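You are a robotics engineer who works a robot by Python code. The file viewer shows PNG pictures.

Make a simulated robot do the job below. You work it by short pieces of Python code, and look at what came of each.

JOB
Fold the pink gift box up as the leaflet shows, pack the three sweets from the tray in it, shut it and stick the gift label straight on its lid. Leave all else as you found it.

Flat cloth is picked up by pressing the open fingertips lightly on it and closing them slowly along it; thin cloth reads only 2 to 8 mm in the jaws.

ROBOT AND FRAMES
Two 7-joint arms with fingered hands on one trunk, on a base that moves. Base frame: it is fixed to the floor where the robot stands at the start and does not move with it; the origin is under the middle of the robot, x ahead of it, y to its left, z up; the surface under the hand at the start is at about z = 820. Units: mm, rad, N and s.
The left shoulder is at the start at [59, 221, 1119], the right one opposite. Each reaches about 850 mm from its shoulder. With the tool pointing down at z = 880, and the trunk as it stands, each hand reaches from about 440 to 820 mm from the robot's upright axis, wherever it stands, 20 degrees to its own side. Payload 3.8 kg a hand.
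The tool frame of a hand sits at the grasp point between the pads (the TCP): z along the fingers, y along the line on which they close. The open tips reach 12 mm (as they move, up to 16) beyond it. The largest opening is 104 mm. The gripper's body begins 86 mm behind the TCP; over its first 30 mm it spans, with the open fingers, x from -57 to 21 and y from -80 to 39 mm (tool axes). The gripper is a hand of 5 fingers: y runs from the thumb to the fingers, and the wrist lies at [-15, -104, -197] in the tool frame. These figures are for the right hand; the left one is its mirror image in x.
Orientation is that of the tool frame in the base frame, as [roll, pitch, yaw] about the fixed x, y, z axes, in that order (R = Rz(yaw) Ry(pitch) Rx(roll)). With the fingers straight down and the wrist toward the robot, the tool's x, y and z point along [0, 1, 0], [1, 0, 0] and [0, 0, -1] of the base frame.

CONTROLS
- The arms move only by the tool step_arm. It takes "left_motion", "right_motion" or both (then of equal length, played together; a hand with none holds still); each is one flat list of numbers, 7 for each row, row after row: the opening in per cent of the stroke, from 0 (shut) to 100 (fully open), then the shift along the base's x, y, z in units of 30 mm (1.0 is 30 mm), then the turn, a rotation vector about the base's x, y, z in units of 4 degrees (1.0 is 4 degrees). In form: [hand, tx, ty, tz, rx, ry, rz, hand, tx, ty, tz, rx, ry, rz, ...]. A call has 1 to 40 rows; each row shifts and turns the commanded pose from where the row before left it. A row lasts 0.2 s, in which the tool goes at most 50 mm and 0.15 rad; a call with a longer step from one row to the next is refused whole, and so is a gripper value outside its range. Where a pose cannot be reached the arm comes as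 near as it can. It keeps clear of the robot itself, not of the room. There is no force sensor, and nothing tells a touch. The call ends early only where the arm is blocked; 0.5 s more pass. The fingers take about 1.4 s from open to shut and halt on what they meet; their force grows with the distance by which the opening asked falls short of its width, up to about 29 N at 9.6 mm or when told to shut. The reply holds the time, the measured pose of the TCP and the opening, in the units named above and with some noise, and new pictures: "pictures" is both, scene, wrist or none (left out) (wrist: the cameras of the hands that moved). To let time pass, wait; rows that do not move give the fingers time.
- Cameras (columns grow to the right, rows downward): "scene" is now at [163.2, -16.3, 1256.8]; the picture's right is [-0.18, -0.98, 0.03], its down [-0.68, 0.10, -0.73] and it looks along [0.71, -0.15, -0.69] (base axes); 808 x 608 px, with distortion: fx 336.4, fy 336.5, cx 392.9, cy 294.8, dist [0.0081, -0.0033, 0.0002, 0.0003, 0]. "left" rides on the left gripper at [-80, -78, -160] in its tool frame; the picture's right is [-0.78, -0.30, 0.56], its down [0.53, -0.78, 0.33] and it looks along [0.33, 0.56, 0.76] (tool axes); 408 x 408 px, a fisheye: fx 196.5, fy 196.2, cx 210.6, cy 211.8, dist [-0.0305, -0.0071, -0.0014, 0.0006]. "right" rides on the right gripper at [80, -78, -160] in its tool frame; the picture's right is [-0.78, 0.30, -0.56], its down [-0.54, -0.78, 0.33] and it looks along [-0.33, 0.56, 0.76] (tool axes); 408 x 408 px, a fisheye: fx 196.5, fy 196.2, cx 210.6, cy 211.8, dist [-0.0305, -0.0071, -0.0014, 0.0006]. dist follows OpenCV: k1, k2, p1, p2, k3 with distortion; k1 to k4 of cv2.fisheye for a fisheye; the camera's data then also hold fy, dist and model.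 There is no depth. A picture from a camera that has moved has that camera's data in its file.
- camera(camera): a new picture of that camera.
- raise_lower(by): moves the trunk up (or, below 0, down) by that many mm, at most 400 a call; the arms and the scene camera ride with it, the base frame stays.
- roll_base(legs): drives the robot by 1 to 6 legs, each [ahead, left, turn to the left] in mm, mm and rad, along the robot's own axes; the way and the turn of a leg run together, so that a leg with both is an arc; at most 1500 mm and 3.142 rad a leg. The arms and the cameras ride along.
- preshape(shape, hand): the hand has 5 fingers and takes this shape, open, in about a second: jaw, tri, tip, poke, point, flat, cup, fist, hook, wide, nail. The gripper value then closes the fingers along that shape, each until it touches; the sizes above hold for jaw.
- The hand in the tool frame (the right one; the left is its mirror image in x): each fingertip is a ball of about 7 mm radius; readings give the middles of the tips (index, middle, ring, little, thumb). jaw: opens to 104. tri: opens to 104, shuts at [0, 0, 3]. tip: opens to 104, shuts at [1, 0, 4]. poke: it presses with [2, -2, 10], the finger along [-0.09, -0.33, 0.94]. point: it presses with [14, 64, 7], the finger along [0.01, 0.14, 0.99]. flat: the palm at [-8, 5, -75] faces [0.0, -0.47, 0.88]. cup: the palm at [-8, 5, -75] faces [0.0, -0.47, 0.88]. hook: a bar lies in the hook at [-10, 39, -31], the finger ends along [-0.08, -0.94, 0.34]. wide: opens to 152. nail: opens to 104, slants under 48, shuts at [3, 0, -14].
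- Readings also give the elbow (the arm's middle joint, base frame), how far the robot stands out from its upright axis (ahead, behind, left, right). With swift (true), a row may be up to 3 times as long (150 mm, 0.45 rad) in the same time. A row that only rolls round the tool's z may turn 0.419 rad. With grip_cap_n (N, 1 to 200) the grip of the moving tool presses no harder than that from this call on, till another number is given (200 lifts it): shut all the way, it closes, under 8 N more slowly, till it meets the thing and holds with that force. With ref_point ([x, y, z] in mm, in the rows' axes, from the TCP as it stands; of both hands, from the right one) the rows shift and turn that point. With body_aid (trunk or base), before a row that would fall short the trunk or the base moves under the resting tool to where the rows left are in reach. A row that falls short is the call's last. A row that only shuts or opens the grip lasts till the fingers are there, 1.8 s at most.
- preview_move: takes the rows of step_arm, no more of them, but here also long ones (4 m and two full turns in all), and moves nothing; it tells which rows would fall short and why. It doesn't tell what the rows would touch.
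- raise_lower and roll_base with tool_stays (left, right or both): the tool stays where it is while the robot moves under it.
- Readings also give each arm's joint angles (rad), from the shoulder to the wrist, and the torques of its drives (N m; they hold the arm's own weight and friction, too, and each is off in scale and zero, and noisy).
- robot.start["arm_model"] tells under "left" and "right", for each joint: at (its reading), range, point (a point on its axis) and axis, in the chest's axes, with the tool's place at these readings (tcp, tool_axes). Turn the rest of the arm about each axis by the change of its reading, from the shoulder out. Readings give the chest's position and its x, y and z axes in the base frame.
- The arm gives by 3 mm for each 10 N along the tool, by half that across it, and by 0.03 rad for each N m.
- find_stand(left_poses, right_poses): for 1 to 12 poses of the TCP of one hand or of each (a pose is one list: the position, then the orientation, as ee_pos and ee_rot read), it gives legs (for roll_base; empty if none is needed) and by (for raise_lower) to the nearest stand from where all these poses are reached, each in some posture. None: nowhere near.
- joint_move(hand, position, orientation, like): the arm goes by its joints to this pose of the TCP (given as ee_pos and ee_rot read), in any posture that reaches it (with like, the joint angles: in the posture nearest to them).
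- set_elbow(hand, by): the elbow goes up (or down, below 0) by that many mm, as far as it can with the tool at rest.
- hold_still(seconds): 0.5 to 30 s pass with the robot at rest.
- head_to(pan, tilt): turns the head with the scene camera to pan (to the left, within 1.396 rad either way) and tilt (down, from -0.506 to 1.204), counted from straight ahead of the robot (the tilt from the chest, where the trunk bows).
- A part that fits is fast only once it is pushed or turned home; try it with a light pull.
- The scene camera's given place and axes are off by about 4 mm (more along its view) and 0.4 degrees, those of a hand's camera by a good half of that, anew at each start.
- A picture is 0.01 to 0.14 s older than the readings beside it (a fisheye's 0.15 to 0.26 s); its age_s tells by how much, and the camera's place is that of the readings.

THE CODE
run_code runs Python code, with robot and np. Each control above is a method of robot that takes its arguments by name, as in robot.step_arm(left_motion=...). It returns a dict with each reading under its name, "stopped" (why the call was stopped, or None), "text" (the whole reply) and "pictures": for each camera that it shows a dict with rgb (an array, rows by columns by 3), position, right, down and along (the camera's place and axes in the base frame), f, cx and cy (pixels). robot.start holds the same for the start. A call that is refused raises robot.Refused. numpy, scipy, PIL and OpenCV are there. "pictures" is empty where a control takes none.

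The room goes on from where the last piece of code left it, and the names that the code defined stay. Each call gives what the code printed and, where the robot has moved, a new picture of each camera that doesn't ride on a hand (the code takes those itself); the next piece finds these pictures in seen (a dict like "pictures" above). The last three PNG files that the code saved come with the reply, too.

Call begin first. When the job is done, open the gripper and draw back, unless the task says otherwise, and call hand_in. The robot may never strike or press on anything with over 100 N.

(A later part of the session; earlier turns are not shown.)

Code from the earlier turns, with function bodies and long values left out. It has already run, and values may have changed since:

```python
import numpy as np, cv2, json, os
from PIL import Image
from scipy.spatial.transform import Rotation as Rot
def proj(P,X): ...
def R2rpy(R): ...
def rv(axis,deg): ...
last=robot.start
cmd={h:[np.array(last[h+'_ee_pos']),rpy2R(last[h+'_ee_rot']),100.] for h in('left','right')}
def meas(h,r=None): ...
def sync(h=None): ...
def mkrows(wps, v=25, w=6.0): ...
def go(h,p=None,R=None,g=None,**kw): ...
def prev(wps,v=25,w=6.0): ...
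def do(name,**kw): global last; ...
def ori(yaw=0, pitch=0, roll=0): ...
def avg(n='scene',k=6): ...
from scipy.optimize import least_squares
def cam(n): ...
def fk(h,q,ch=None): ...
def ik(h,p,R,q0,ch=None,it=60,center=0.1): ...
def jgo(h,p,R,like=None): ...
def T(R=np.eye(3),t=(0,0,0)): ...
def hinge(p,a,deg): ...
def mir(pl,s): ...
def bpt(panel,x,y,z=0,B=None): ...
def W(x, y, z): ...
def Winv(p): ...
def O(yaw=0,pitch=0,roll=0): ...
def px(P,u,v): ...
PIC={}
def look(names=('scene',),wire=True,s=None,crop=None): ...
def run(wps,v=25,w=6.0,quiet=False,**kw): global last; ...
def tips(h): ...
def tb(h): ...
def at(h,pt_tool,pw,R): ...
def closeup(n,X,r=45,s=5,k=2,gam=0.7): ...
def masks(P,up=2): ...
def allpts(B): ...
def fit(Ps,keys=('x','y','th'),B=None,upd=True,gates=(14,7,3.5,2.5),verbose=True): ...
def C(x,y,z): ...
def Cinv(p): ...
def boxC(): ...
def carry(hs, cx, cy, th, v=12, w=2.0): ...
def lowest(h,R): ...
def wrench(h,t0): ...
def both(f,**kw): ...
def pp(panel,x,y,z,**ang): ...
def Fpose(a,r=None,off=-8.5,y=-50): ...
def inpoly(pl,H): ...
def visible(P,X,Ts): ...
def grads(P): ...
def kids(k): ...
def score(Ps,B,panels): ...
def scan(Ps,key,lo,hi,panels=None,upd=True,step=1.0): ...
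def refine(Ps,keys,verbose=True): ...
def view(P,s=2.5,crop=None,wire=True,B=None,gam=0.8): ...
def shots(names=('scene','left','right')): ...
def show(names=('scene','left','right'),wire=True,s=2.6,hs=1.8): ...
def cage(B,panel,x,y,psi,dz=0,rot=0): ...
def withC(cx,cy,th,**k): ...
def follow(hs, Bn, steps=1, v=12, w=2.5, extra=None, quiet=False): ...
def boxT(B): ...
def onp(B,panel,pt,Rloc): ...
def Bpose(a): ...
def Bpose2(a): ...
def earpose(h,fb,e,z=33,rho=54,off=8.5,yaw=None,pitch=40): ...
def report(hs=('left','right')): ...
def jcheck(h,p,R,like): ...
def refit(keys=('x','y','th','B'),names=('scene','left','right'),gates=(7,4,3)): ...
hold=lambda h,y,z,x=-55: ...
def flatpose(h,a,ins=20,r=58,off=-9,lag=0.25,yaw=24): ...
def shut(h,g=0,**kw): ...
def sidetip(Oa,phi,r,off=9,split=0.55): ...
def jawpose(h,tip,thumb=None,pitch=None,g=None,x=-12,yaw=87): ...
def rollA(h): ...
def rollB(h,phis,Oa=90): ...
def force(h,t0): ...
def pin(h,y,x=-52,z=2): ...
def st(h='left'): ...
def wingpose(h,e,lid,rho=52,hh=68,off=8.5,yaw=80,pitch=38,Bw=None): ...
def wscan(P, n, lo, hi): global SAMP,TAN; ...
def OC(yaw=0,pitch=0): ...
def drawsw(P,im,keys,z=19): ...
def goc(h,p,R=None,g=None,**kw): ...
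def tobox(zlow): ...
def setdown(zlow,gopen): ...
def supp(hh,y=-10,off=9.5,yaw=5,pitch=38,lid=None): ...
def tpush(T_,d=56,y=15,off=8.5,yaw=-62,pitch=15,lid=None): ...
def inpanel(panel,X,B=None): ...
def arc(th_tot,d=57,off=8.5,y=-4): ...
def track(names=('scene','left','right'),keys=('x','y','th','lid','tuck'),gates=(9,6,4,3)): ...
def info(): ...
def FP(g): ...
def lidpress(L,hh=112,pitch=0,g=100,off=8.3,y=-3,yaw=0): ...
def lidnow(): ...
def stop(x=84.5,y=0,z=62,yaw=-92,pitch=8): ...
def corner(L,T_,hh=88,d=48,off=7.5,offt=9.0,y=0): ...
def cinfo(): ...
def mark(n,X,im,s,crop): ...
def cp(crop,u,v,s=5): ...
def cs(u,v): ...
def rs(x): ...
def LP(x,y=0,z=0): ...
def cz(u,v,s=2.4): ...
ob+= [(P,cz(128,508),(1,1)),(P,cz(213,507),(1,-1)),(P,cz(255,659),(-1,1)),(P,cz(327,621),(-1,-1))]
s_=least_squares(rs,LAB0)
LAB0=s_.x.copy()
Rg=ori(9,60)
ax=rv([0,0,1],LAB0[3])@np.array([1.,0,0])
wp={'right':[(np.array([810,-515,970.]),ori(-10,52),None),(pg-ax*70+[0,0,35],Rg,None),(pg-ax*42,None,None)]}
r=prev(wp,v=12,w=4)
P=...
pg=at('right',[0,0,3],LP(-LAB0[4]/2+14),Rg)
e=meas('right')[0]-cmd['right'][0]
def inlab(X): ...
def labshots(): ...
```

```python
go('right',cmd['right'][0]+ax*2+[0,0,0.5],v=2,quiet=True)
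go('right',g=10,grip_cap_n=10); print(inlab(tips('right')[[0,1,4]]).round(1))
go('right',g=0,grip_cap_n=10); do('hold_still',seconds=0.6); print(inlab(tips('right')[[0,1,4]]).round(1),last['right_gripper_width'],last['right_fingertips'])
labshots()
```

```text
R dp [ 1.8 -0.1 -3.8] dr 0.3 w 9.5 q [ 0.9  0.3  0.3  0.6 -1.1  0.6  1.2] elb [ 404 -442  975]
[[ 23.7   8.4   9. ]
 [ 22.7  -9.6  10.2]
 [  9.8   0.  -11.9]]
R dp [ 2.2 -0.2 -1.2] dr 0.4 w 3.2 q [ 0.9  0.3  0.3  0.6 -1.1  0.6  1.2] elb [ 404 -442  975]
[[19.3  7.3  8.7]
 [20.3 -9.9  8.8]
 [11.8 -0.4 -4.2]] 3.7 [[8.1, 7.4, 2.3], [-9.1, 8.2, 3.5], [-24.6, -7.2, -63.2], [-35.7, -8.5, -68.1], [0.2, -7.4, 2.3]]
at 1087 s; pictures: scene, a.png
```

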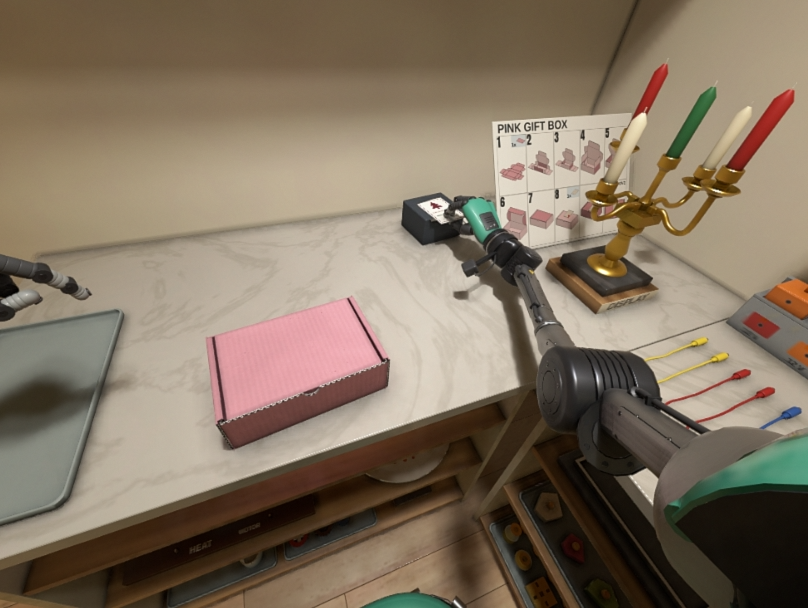

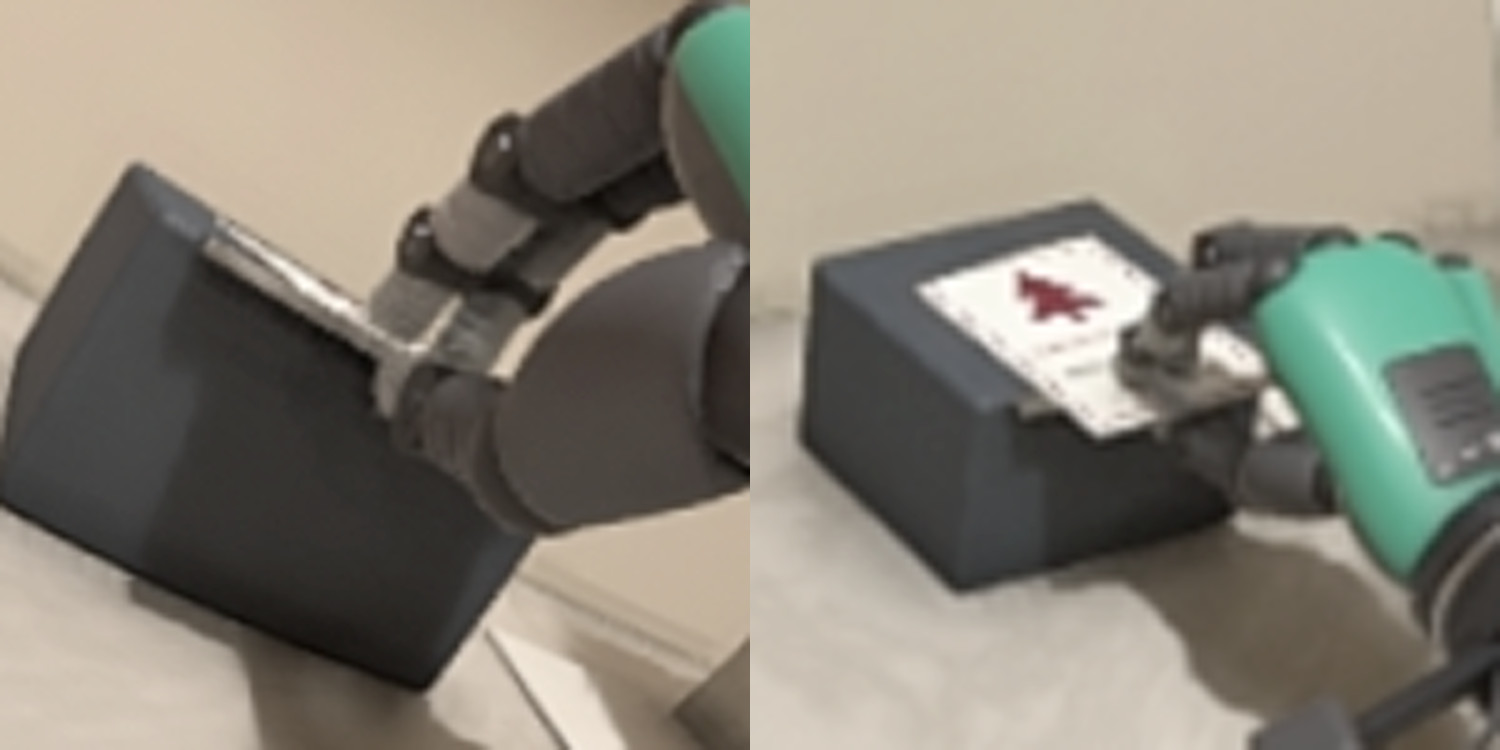

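```python
p0=cmd['right'][0].copy()
go('right',p0+[0,0,15]+ax*1,v=2.5)
labshots()
a1=np.array(Image.open('a.png'))
go('right',p0+[0,0,40]+ax*6,v=4)
labshots()
a2=np.array(Image.open('a.png'))
Image.fromarray(a1).save('a.png'); Image.fromarray(a2).save('b.png')
print(last['right_fingertips'])
```

```text
R dp [ 1.1 -0.5 -2.6] dr 0.2 w 3.4 q [ 0.8  0.4  0.3  0.7 -1.2  0.6  1.3] elb [ 402 -447  975]
R dp [ 0.9 -0.6 -3.5] dr 0.4 w 2.5 q [ 0.8  0.4  0.2  0.8 -1.2  0.5  1.4] elb [ 400 -451  978]
[[8.1, 6.2, 2.8], [-9.3, 5.7, 2.9], [-24.5, -3.5, -65.2], [-36.4, -6.6, -71.5], [-0.9, -4.0, 1.7]]
at 1091 s; pictures: scene, a.png, b.png
```

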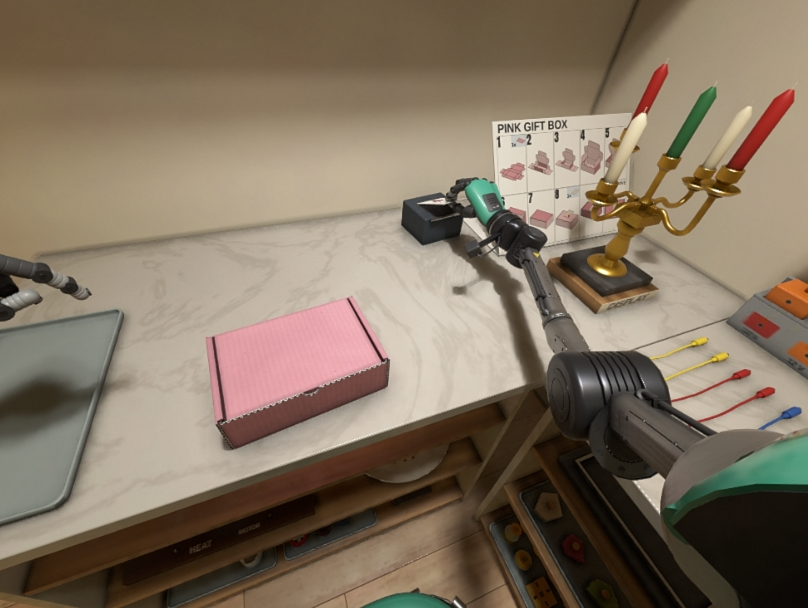

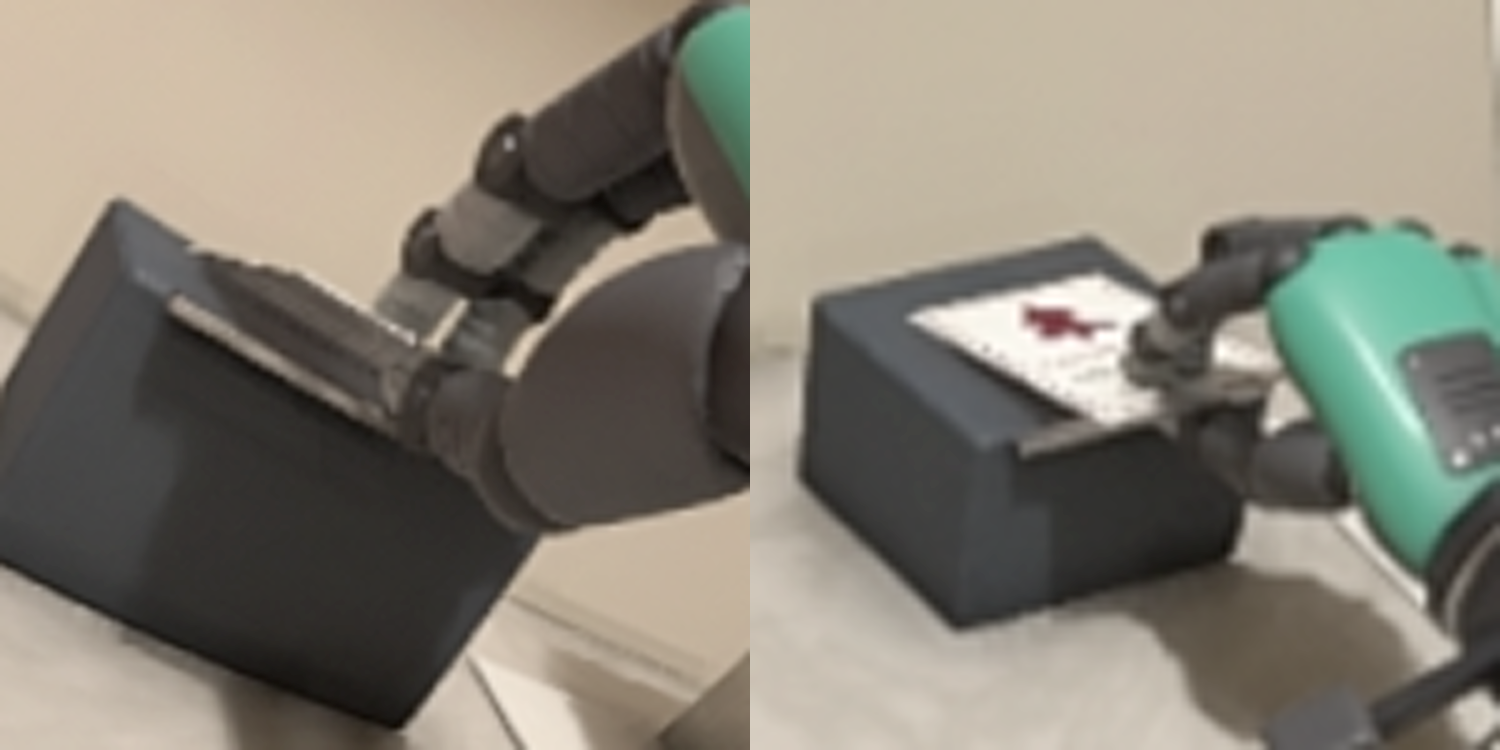

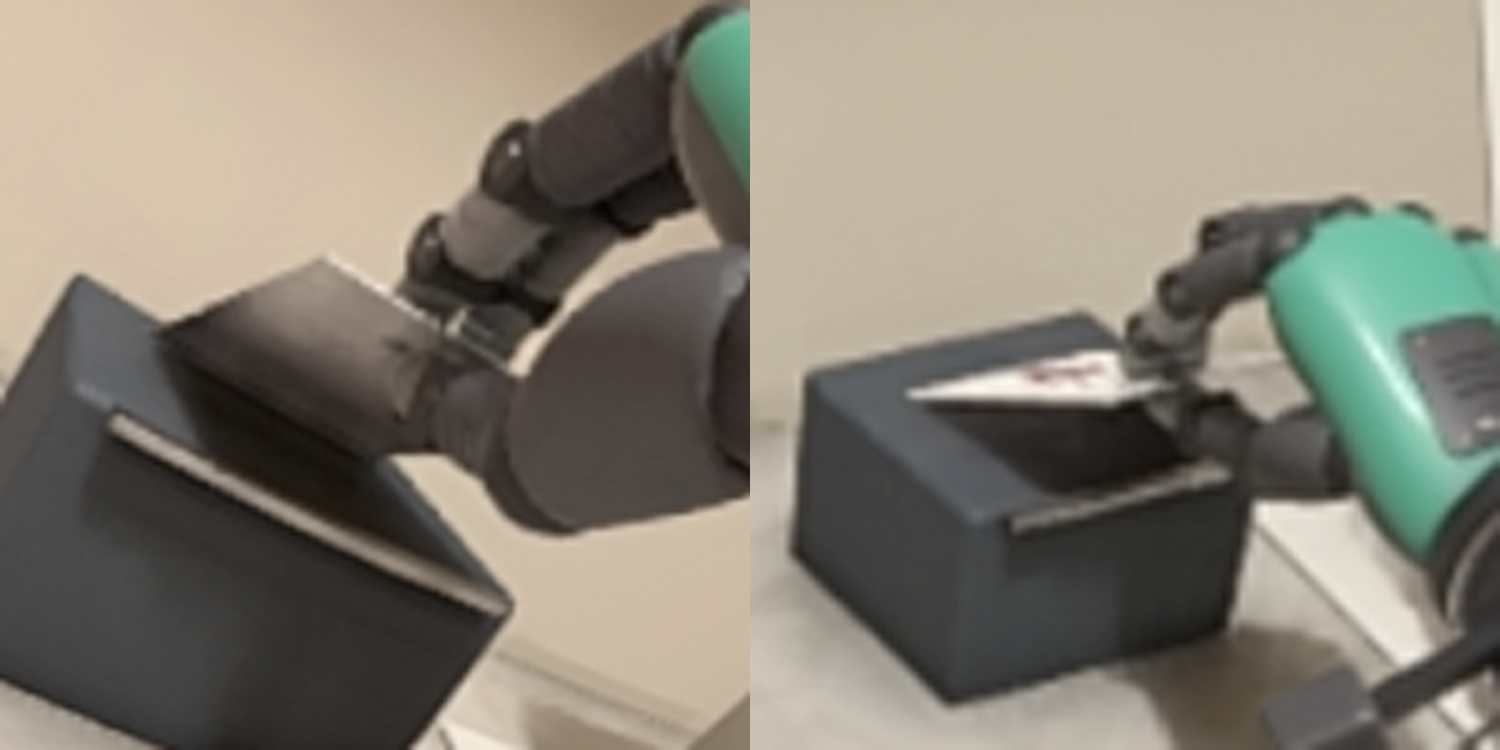

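```python
go('right',p0+[0,0,62]+ax*12,v=4,quiet=True)
go('right',p0+[0,0,90]+ax*12,v=5)
labshots(); print(last['right_fingertips'],last['right_gripper_width'])
```

```text
R dp [ 1.4  0.2 -2.8] dr 0.4 w 2.4 q [ 0.9  0.4  0.1  0.9 -1.3  0.5  1.6] elb [ 401 -464  982]
[[8.1, 6.2, 2.8], [-9.3, 5.7, 2.9], [-24.5, -3.5, -65.2], [-36.4, -6.6, -71.5], [-0.9, -4.0, 1.7]] 2.4
at 1094 s; pictures: scene, a.png
```

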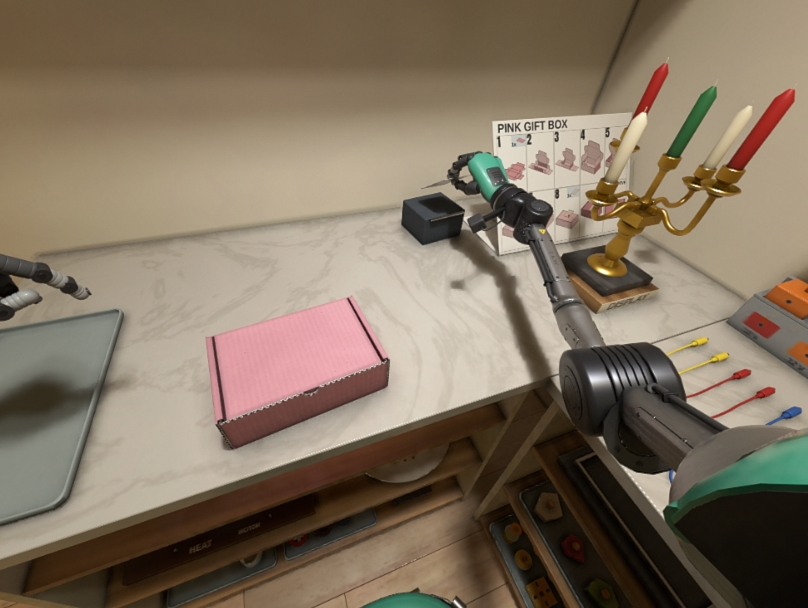

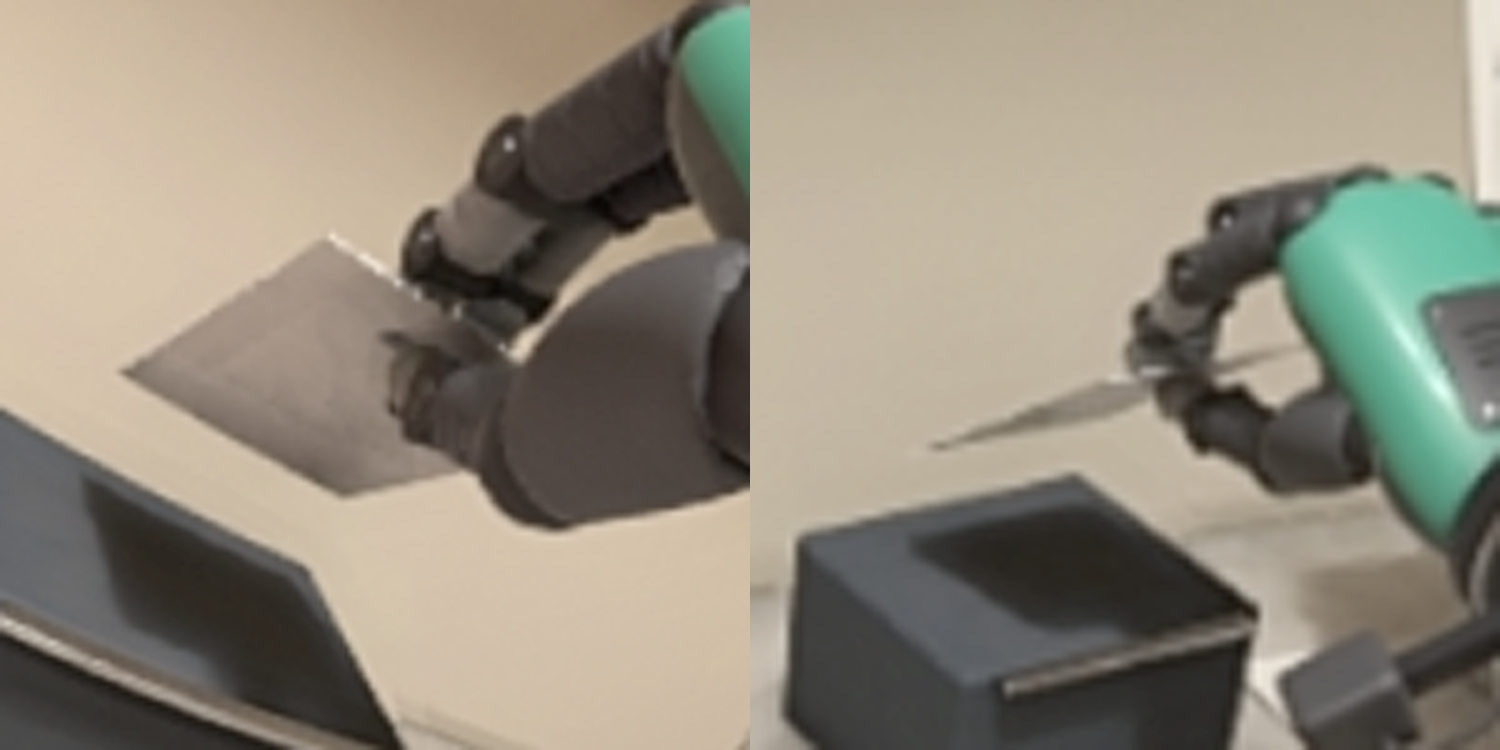

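```python
wp={'right':[(np.array([860,-440,1000.]),None,None),(np.array([790,-250,1020.]),ori(9,58),None)]}
r=prev(wp,v=12)
if 'every row is in reach' in r['text']:
    run(wp,v=12,w=3)
    r=do('roll_base',legs=[[-110,0,0]]); sync(); print(last['robot x, y, heading'])
    do('head_to',pan=-0.05,tilt=0.65)
    shots(); show(wire=False); print(Winv(meas('right')[0]).round(),Winv(meas('left')[0]).round(),last['right_elbow'])
```

```text
every row is in reach
right fingertips at the last pose, as now bent (base frame): [[797.0, -242.0, 1021.0], [799.0, -258.0, 1021.0], [740.0, -284.0, 1049.0], [735.0, -297.0, 1050.0], [791.0, -251.0, 1013.0]]
R dp [ 1.5  0.5 -2.4] dr 0.1 w 0.9 q [ 0.3 -0.3  0.1  1.9 -2.9  0.5  2.7] elb [ 283 -271  887]
[30.8, -132.0, 0.042]
[  42. -137.  199.] [-64. 275. 199.] [170.7, -274.8, 886.7]
at 1102 s; pictures: scene, a.png, b.png
```

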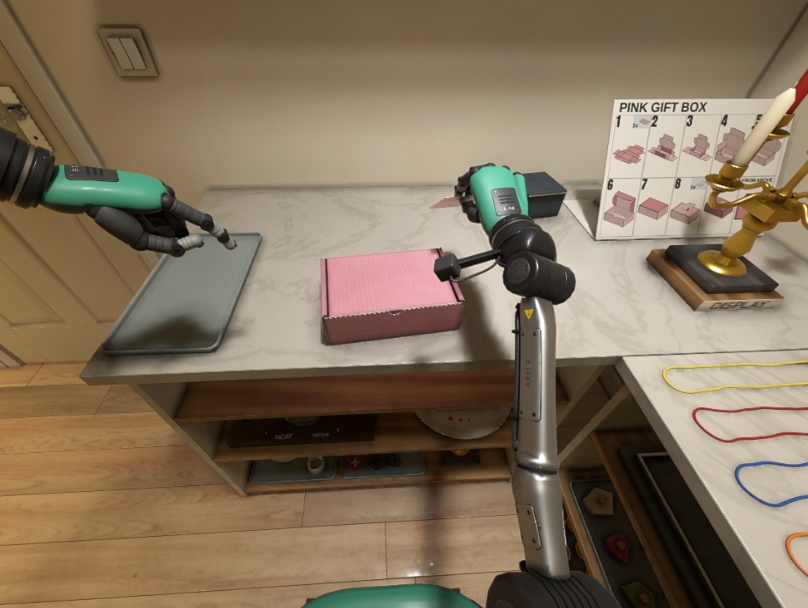

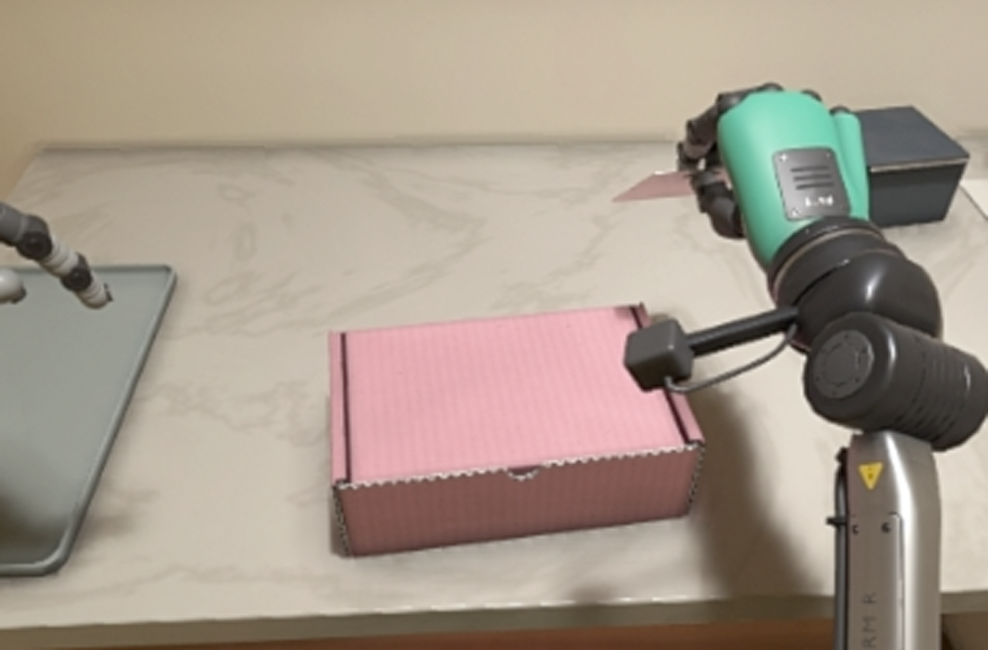

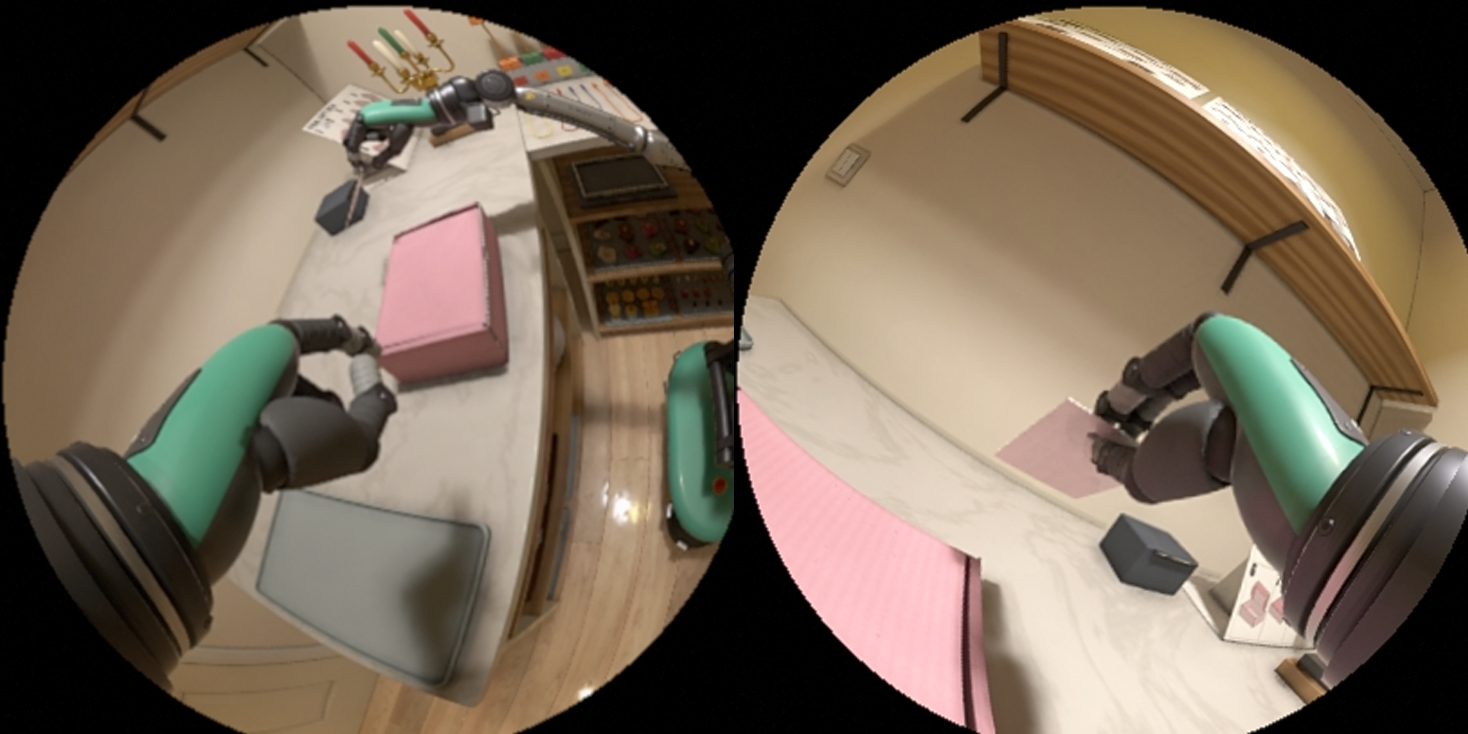

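```python
print(np.round(last['right_joint angles'],2),last['right_fingertips'])
pt,Rt=np.array([700,-230,1050.]),ori(9,58)
for like in ([0.7,0.5,-0.9,1.9,0,-0.9,1.0],[0.6,0.2,-0.5,1.8,-0.3,-0.7,0.8]):
    jcheck('right',pt,Rt,like)
# how the self-motion looks from here
q=np.array(last['right_joint angles']); p,R,pts,axs=fk('right',q)
print('forearm dir',((pts[5]-pts[3])/np.linalg.norm(pts[5]-pts[3])).round(2),'axis5',axs[4].round(2),'axis7',axs[6].round(2),'axis7 in tool',(R.T@axs[6]).round(2))
```

```text
[ 0.34 -0.26  0.06  1.95 -2.87  0.54  2.66] [[8.9, 5.4, 3.6], [-10.9, 4.8, 2.7], [-24.5, -3.5, -65.2], [-36.4, -6.6, -71.5], [-0.9, -4.0, 1.7]]
[ 0.74  0.62 -0.67  1.9  -0.38 -0.72  1.11] 0.0
[186. -99. 197.] cam [  1. -39. 216.] elb [-325.  -95.   65.]
[177. -48. 307.] cam [ -9. -18. 255.] elb [-301. -141.   66.]
[158. -26. 369.] cam [-15.  -4. 282.] elb [-280. -187.   75.]
[163. -28. 376.] cam [-12.   3. 294.] elb [-264. -233.   92.]
[188. -43. 328.] cam [  3.   1. 285.] elb [-254. -278.  116.]
[205. -74. 230.] cam [ 20. -14. 249.] elb [-251. -320.  146.]
[ 0.59  0.4  -0.44  1.9  -0.3  -0.64  0.77] 0.0
[186. -99. 197.] cam [  1. -39. 216.] elb [-325.  -95.   65.]
[179. -64. 290.] cam [ -6. -26. 243.] elb [-310. -130.   64.]
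[168. -60. 346.] cam [ -6. -19. 267.] elb [-296. -165.   67.]
[174. -72. 355.] cam [  3. -15. 281.] elb [-284. -200.   75.]
[195. -79. 314.] cam [ 15. -14. 277.] elb [-274. -235.   87.]
[205. -74. 230.] cam [ 20. -14. 249.] elb [-267. -270.  103.]
forearm dir [ 0.89 -0.09  0.45] axis5 [ 0.84 -0.11  0.52] axis7 [0.98 0.15 0.09] axis7 in tool [0.  0.6 0.8]
at 1102 s; pictures: none, as the robot has not moved
```

```python
jgo('right',pt,Rt,[0.65,0.45,-0.55,1.9,-0.3,-0.68,0.9])
do('hold_still',seconds=0.5)
shots(); show(wire=False); print(last['right_fingertips'],last['right_gripper_width'])
```

```text
Traceback (most recent call last):
  File "code143", line 2, in <module>
    jgo('right',pt,Rt,[0.65,0.45,-0.55,1.9,-0.3,-0.68,0.9])
    ~~~^^^^^^^^^^^^^^^^^^^^^^^^^^^^^^^^^^^^^^^^^^^^^^^^^^^^
  File "code14", line 28, in jgo
    r=do('joint_move',hand=h,position=[float(x) for x in p],orientation=[float(x) for x in R2rpy(R)],like=[float(x) for x in q])
  File "code4", line 64, in do
    r=getattr(robot,name)(**kw)
Refused: it found no way there; nothing moved
at 1102 s; pictures: scene
```

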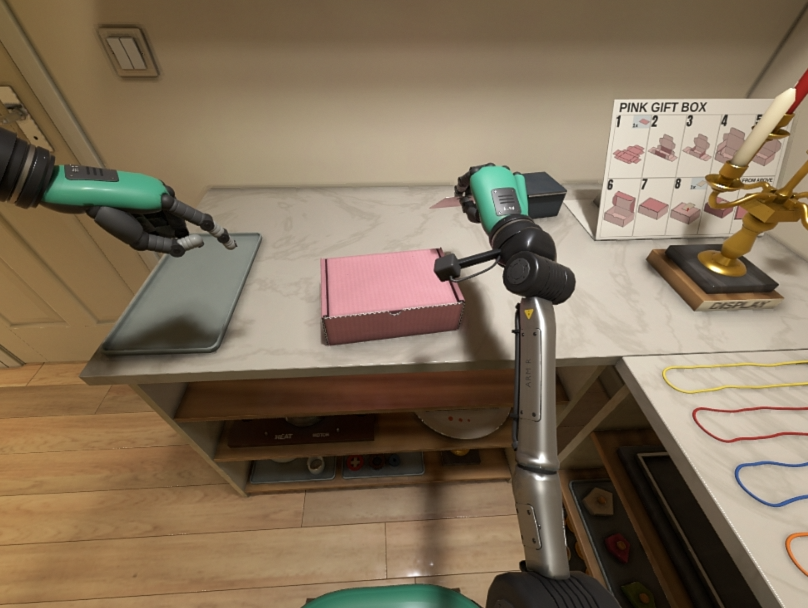

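```python
q=np.array(last['right_joint angles']); q1=q.copy(); q1[5]=0.15; q1[4]=-2.6; q1[6]=q[6]-0.27
p,R,pts,_=fk('right',q1); print(Cinv(p).round(),(R[:,2]).round(2))
pm,Rm,_,_=fk('right',(q+q1)/2)
wp={'right':[(pm,Rm,None),(p,R,None)]}
r=prev(wp,v=12,w=3)
if 'every row is in reach' in r['text']:
    run(wp,v=12,w=3); print(np.round(last['right_joint angles'],2))
    shots(); show(wire=False)
```

```text
[ 180. -134.  278.] [ 0.98  0.01 -0.19]
every row is in reach
right fingertips at the last pose, as now bent (base frame): [[682.0, -282.0, 1103.0], [682.0, -300.0, 1103.0], [614.0, -315.0, 1106.0], [607.0, -327.0, 1105.0], [679.0, -290.0, 1093.0]]
R dp [-0.   1.5  0.7] dr 0.2 w 0.0 q [ 0.3 -0.2  0.   1.9 -2.8  0.1  2.7] elb [ 171 -286  881]
[ 0.34 -0.21  0.04  1.94 -2.84  0.13  2.66]
at 1104 s; pictures: scene, a.png, b.png
```

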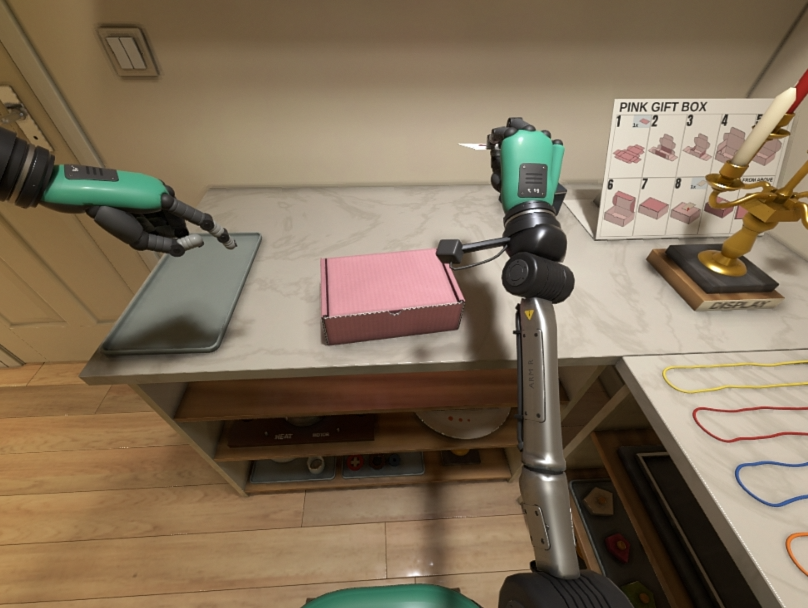

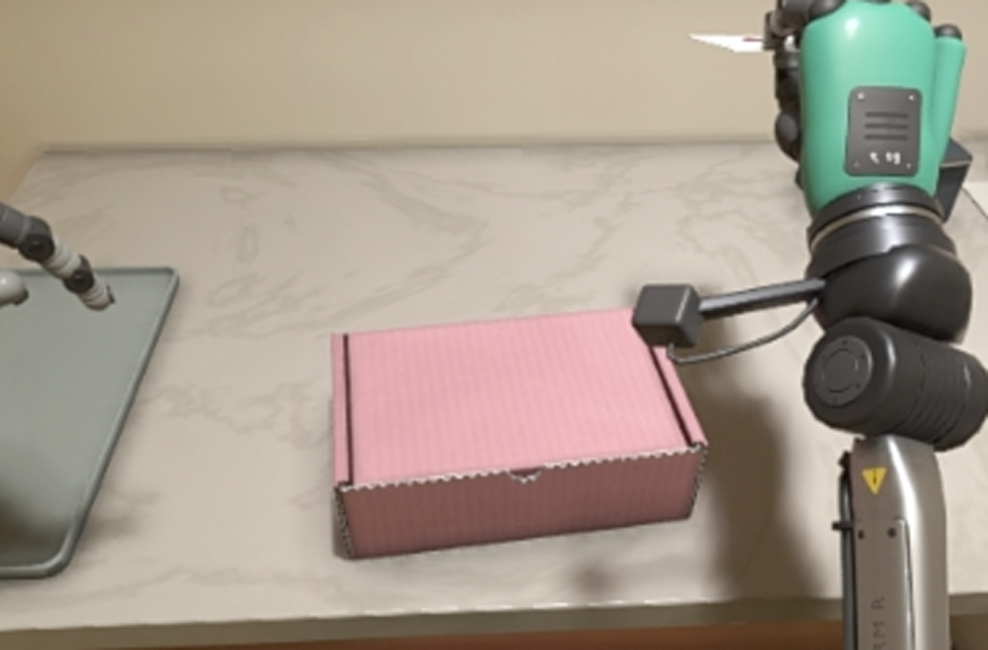

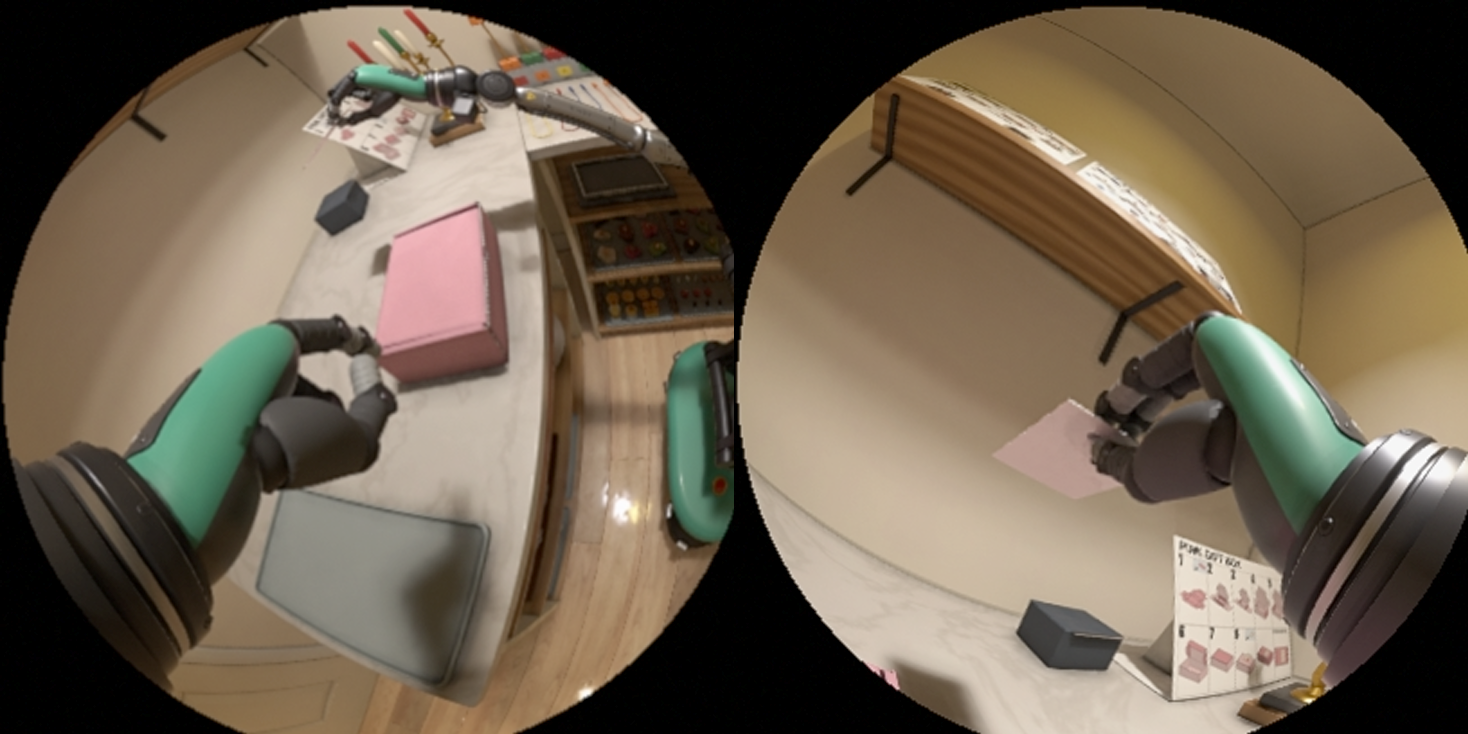

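```python
qa=np.array(last['right_joint angles']); qb=np.array([0.36,-0.12,-0.02,1.94,0.15,-0.22,-0.28])
p,R,pts,_=fk('right',qb); print(Cinv(p).round(),R[:,2].round(2),np.degrees(Rot.from_matrix(R@cmd['right'][1].T).as_rotvec()).round())
try:
    r=do('joint_move',hand='right',position=[float(x) for x in p],orientation=[float(x) for x in R2rpy(R)],like=[float(x) for x in qb])
    sync('right'); print(np.round(last['right_joint angles'],2),r['text'][:200])
except robot.Refused as e: print('refused',e)
shots(); show(wire=False); print(last['right_fingertips'],last['right_gripper_width'])
```

```text
[ 187. -114.  271.] [ 0.96  0.06 -0.26] [-3.  4.  4.]
refused it found no way there; nothing moved
[[8.9, 5.4, 3.6], [-9.3, 5.5, 2.9], [-24.5, -3.5, -65.2], [-36.4, -6.6, -71.5], [-1.1, -5.7, 2.3]] 0.0
at 1104 s; pictures: scene, a.png, b.png
```

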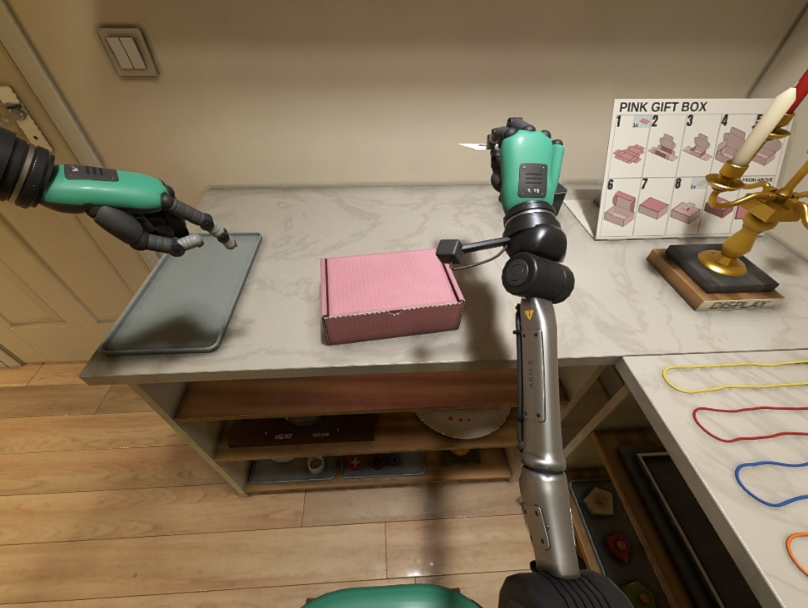

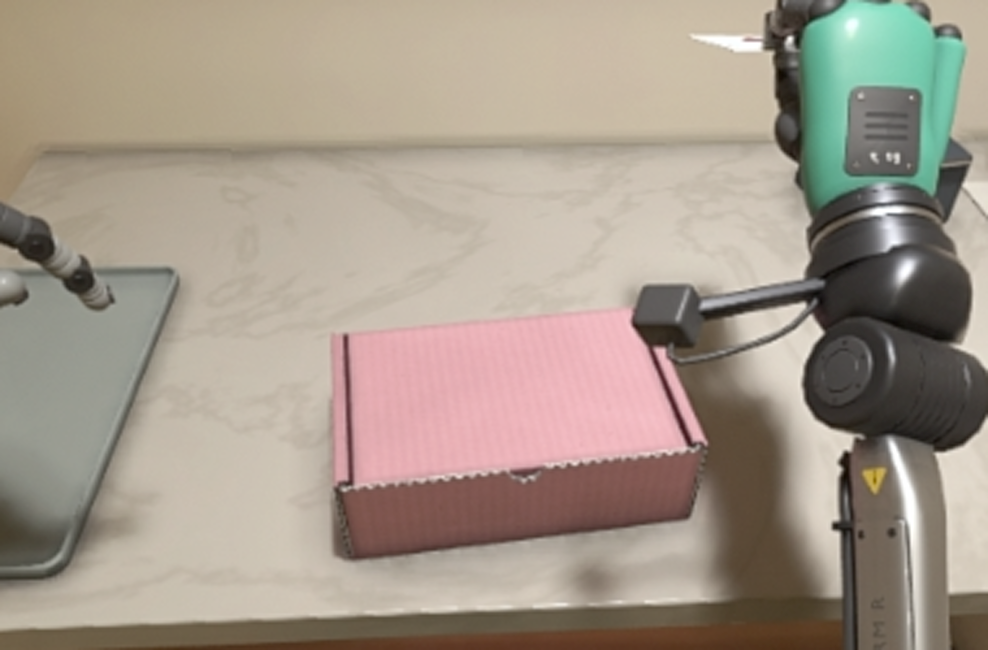

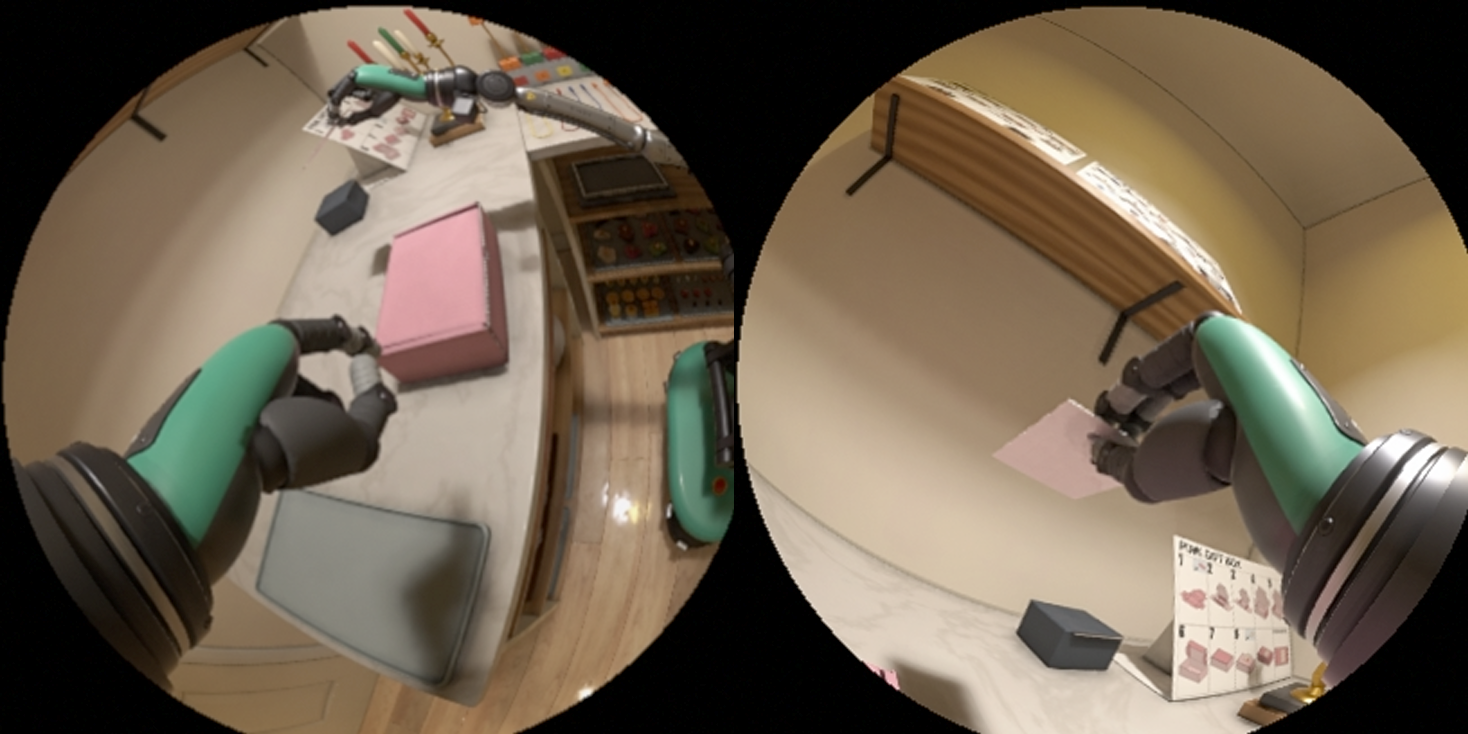

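```python
def viaq(qs,v=15,w=4):
    wp={'right':[(*fk('right',q)[:2],None) for q in qs]}
    r=robot.preview_move(**{'right_motion':[float(x) for r_ in mkrows(wp,v,w)[0]['right'] for x in r_]})
    if 'every row is in reach' not in r['text']: print(r['text']); return False
    run(wp,v=v,w=w,quiet=True); print(np.round(last['right_joint angles'],2),np.round(last['right_elbow'])); return True
qa=np.array(last['right_joint angles']); sm=qa[4]+qa[6]
def qq(a,b,base=None):
    q=(qa if base is None else base).copy(); q[4]=a;q[5]=b;q[6]=sm-a; return q
viaq([qq(-2.3,0.22),qq(-1.8,0.26),qq(-1.3,0.26),qq(-0.8,0.26),qq(-0.3,0.26)])
```

```text
[ 0.36  0.13 -0.17  1.94 -2.23 -0.37  2.26] [ 183. -381.  882.]
at 1107 s; pictures: scene
```

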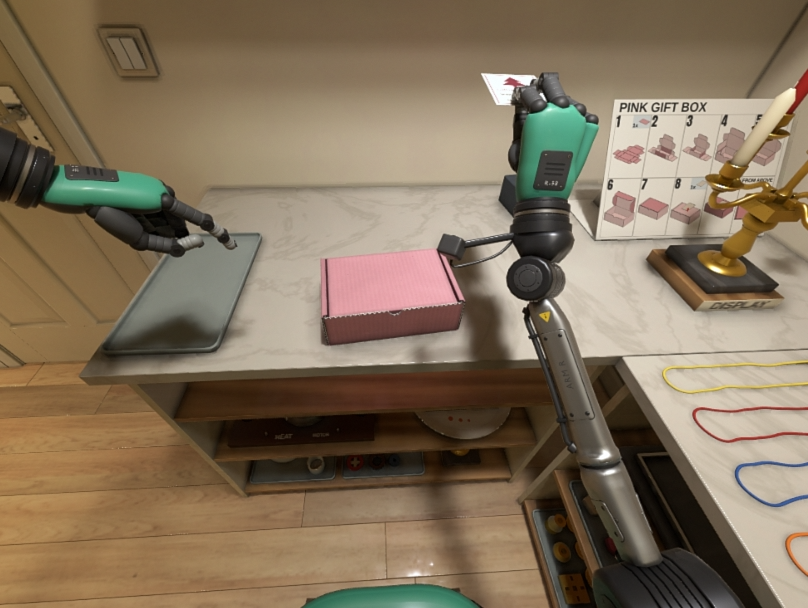

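```python
qa=np.array(last['right_joint angles']); sm=qa[4]+qa[6]
viaq([qq(-1.7,-0.36),qq(-1.1,-0.38),qq(-0.6,-0.45)])
wp={'right':[(W(-10,-30,190),O(0,62),None)]}
r=prev(wp,v=14,w=3)
if 'every row is in reach' in r['text']:
    run(wp,v=14,w=3)
    shots(); show(wire=False)
```

```text
[ 0.42  0.38 -0.34  1.94 -0.74 -0.59  1.  ] [ 200. -445.  904.]
every row is in reach
right fingertips at the last pose, as now bent (base frame): [[618.0, -149.0, 1012.0], [621.0, -166.0, 1013.0], [560.0, -192.0, 1037.0], [556.0, -205.0, 1038.0], [613.0, -158.0, 1004.0]]
R dp [-1.1  1.5 -0.1] dr 0.2 w 0.0 q [ 0.3  0.3 -0.6  2.1 -0.8 -0.6  1. ] elb [ 168 -410  881]
at 1113 s; pictures: scene, a.png, b.png
```

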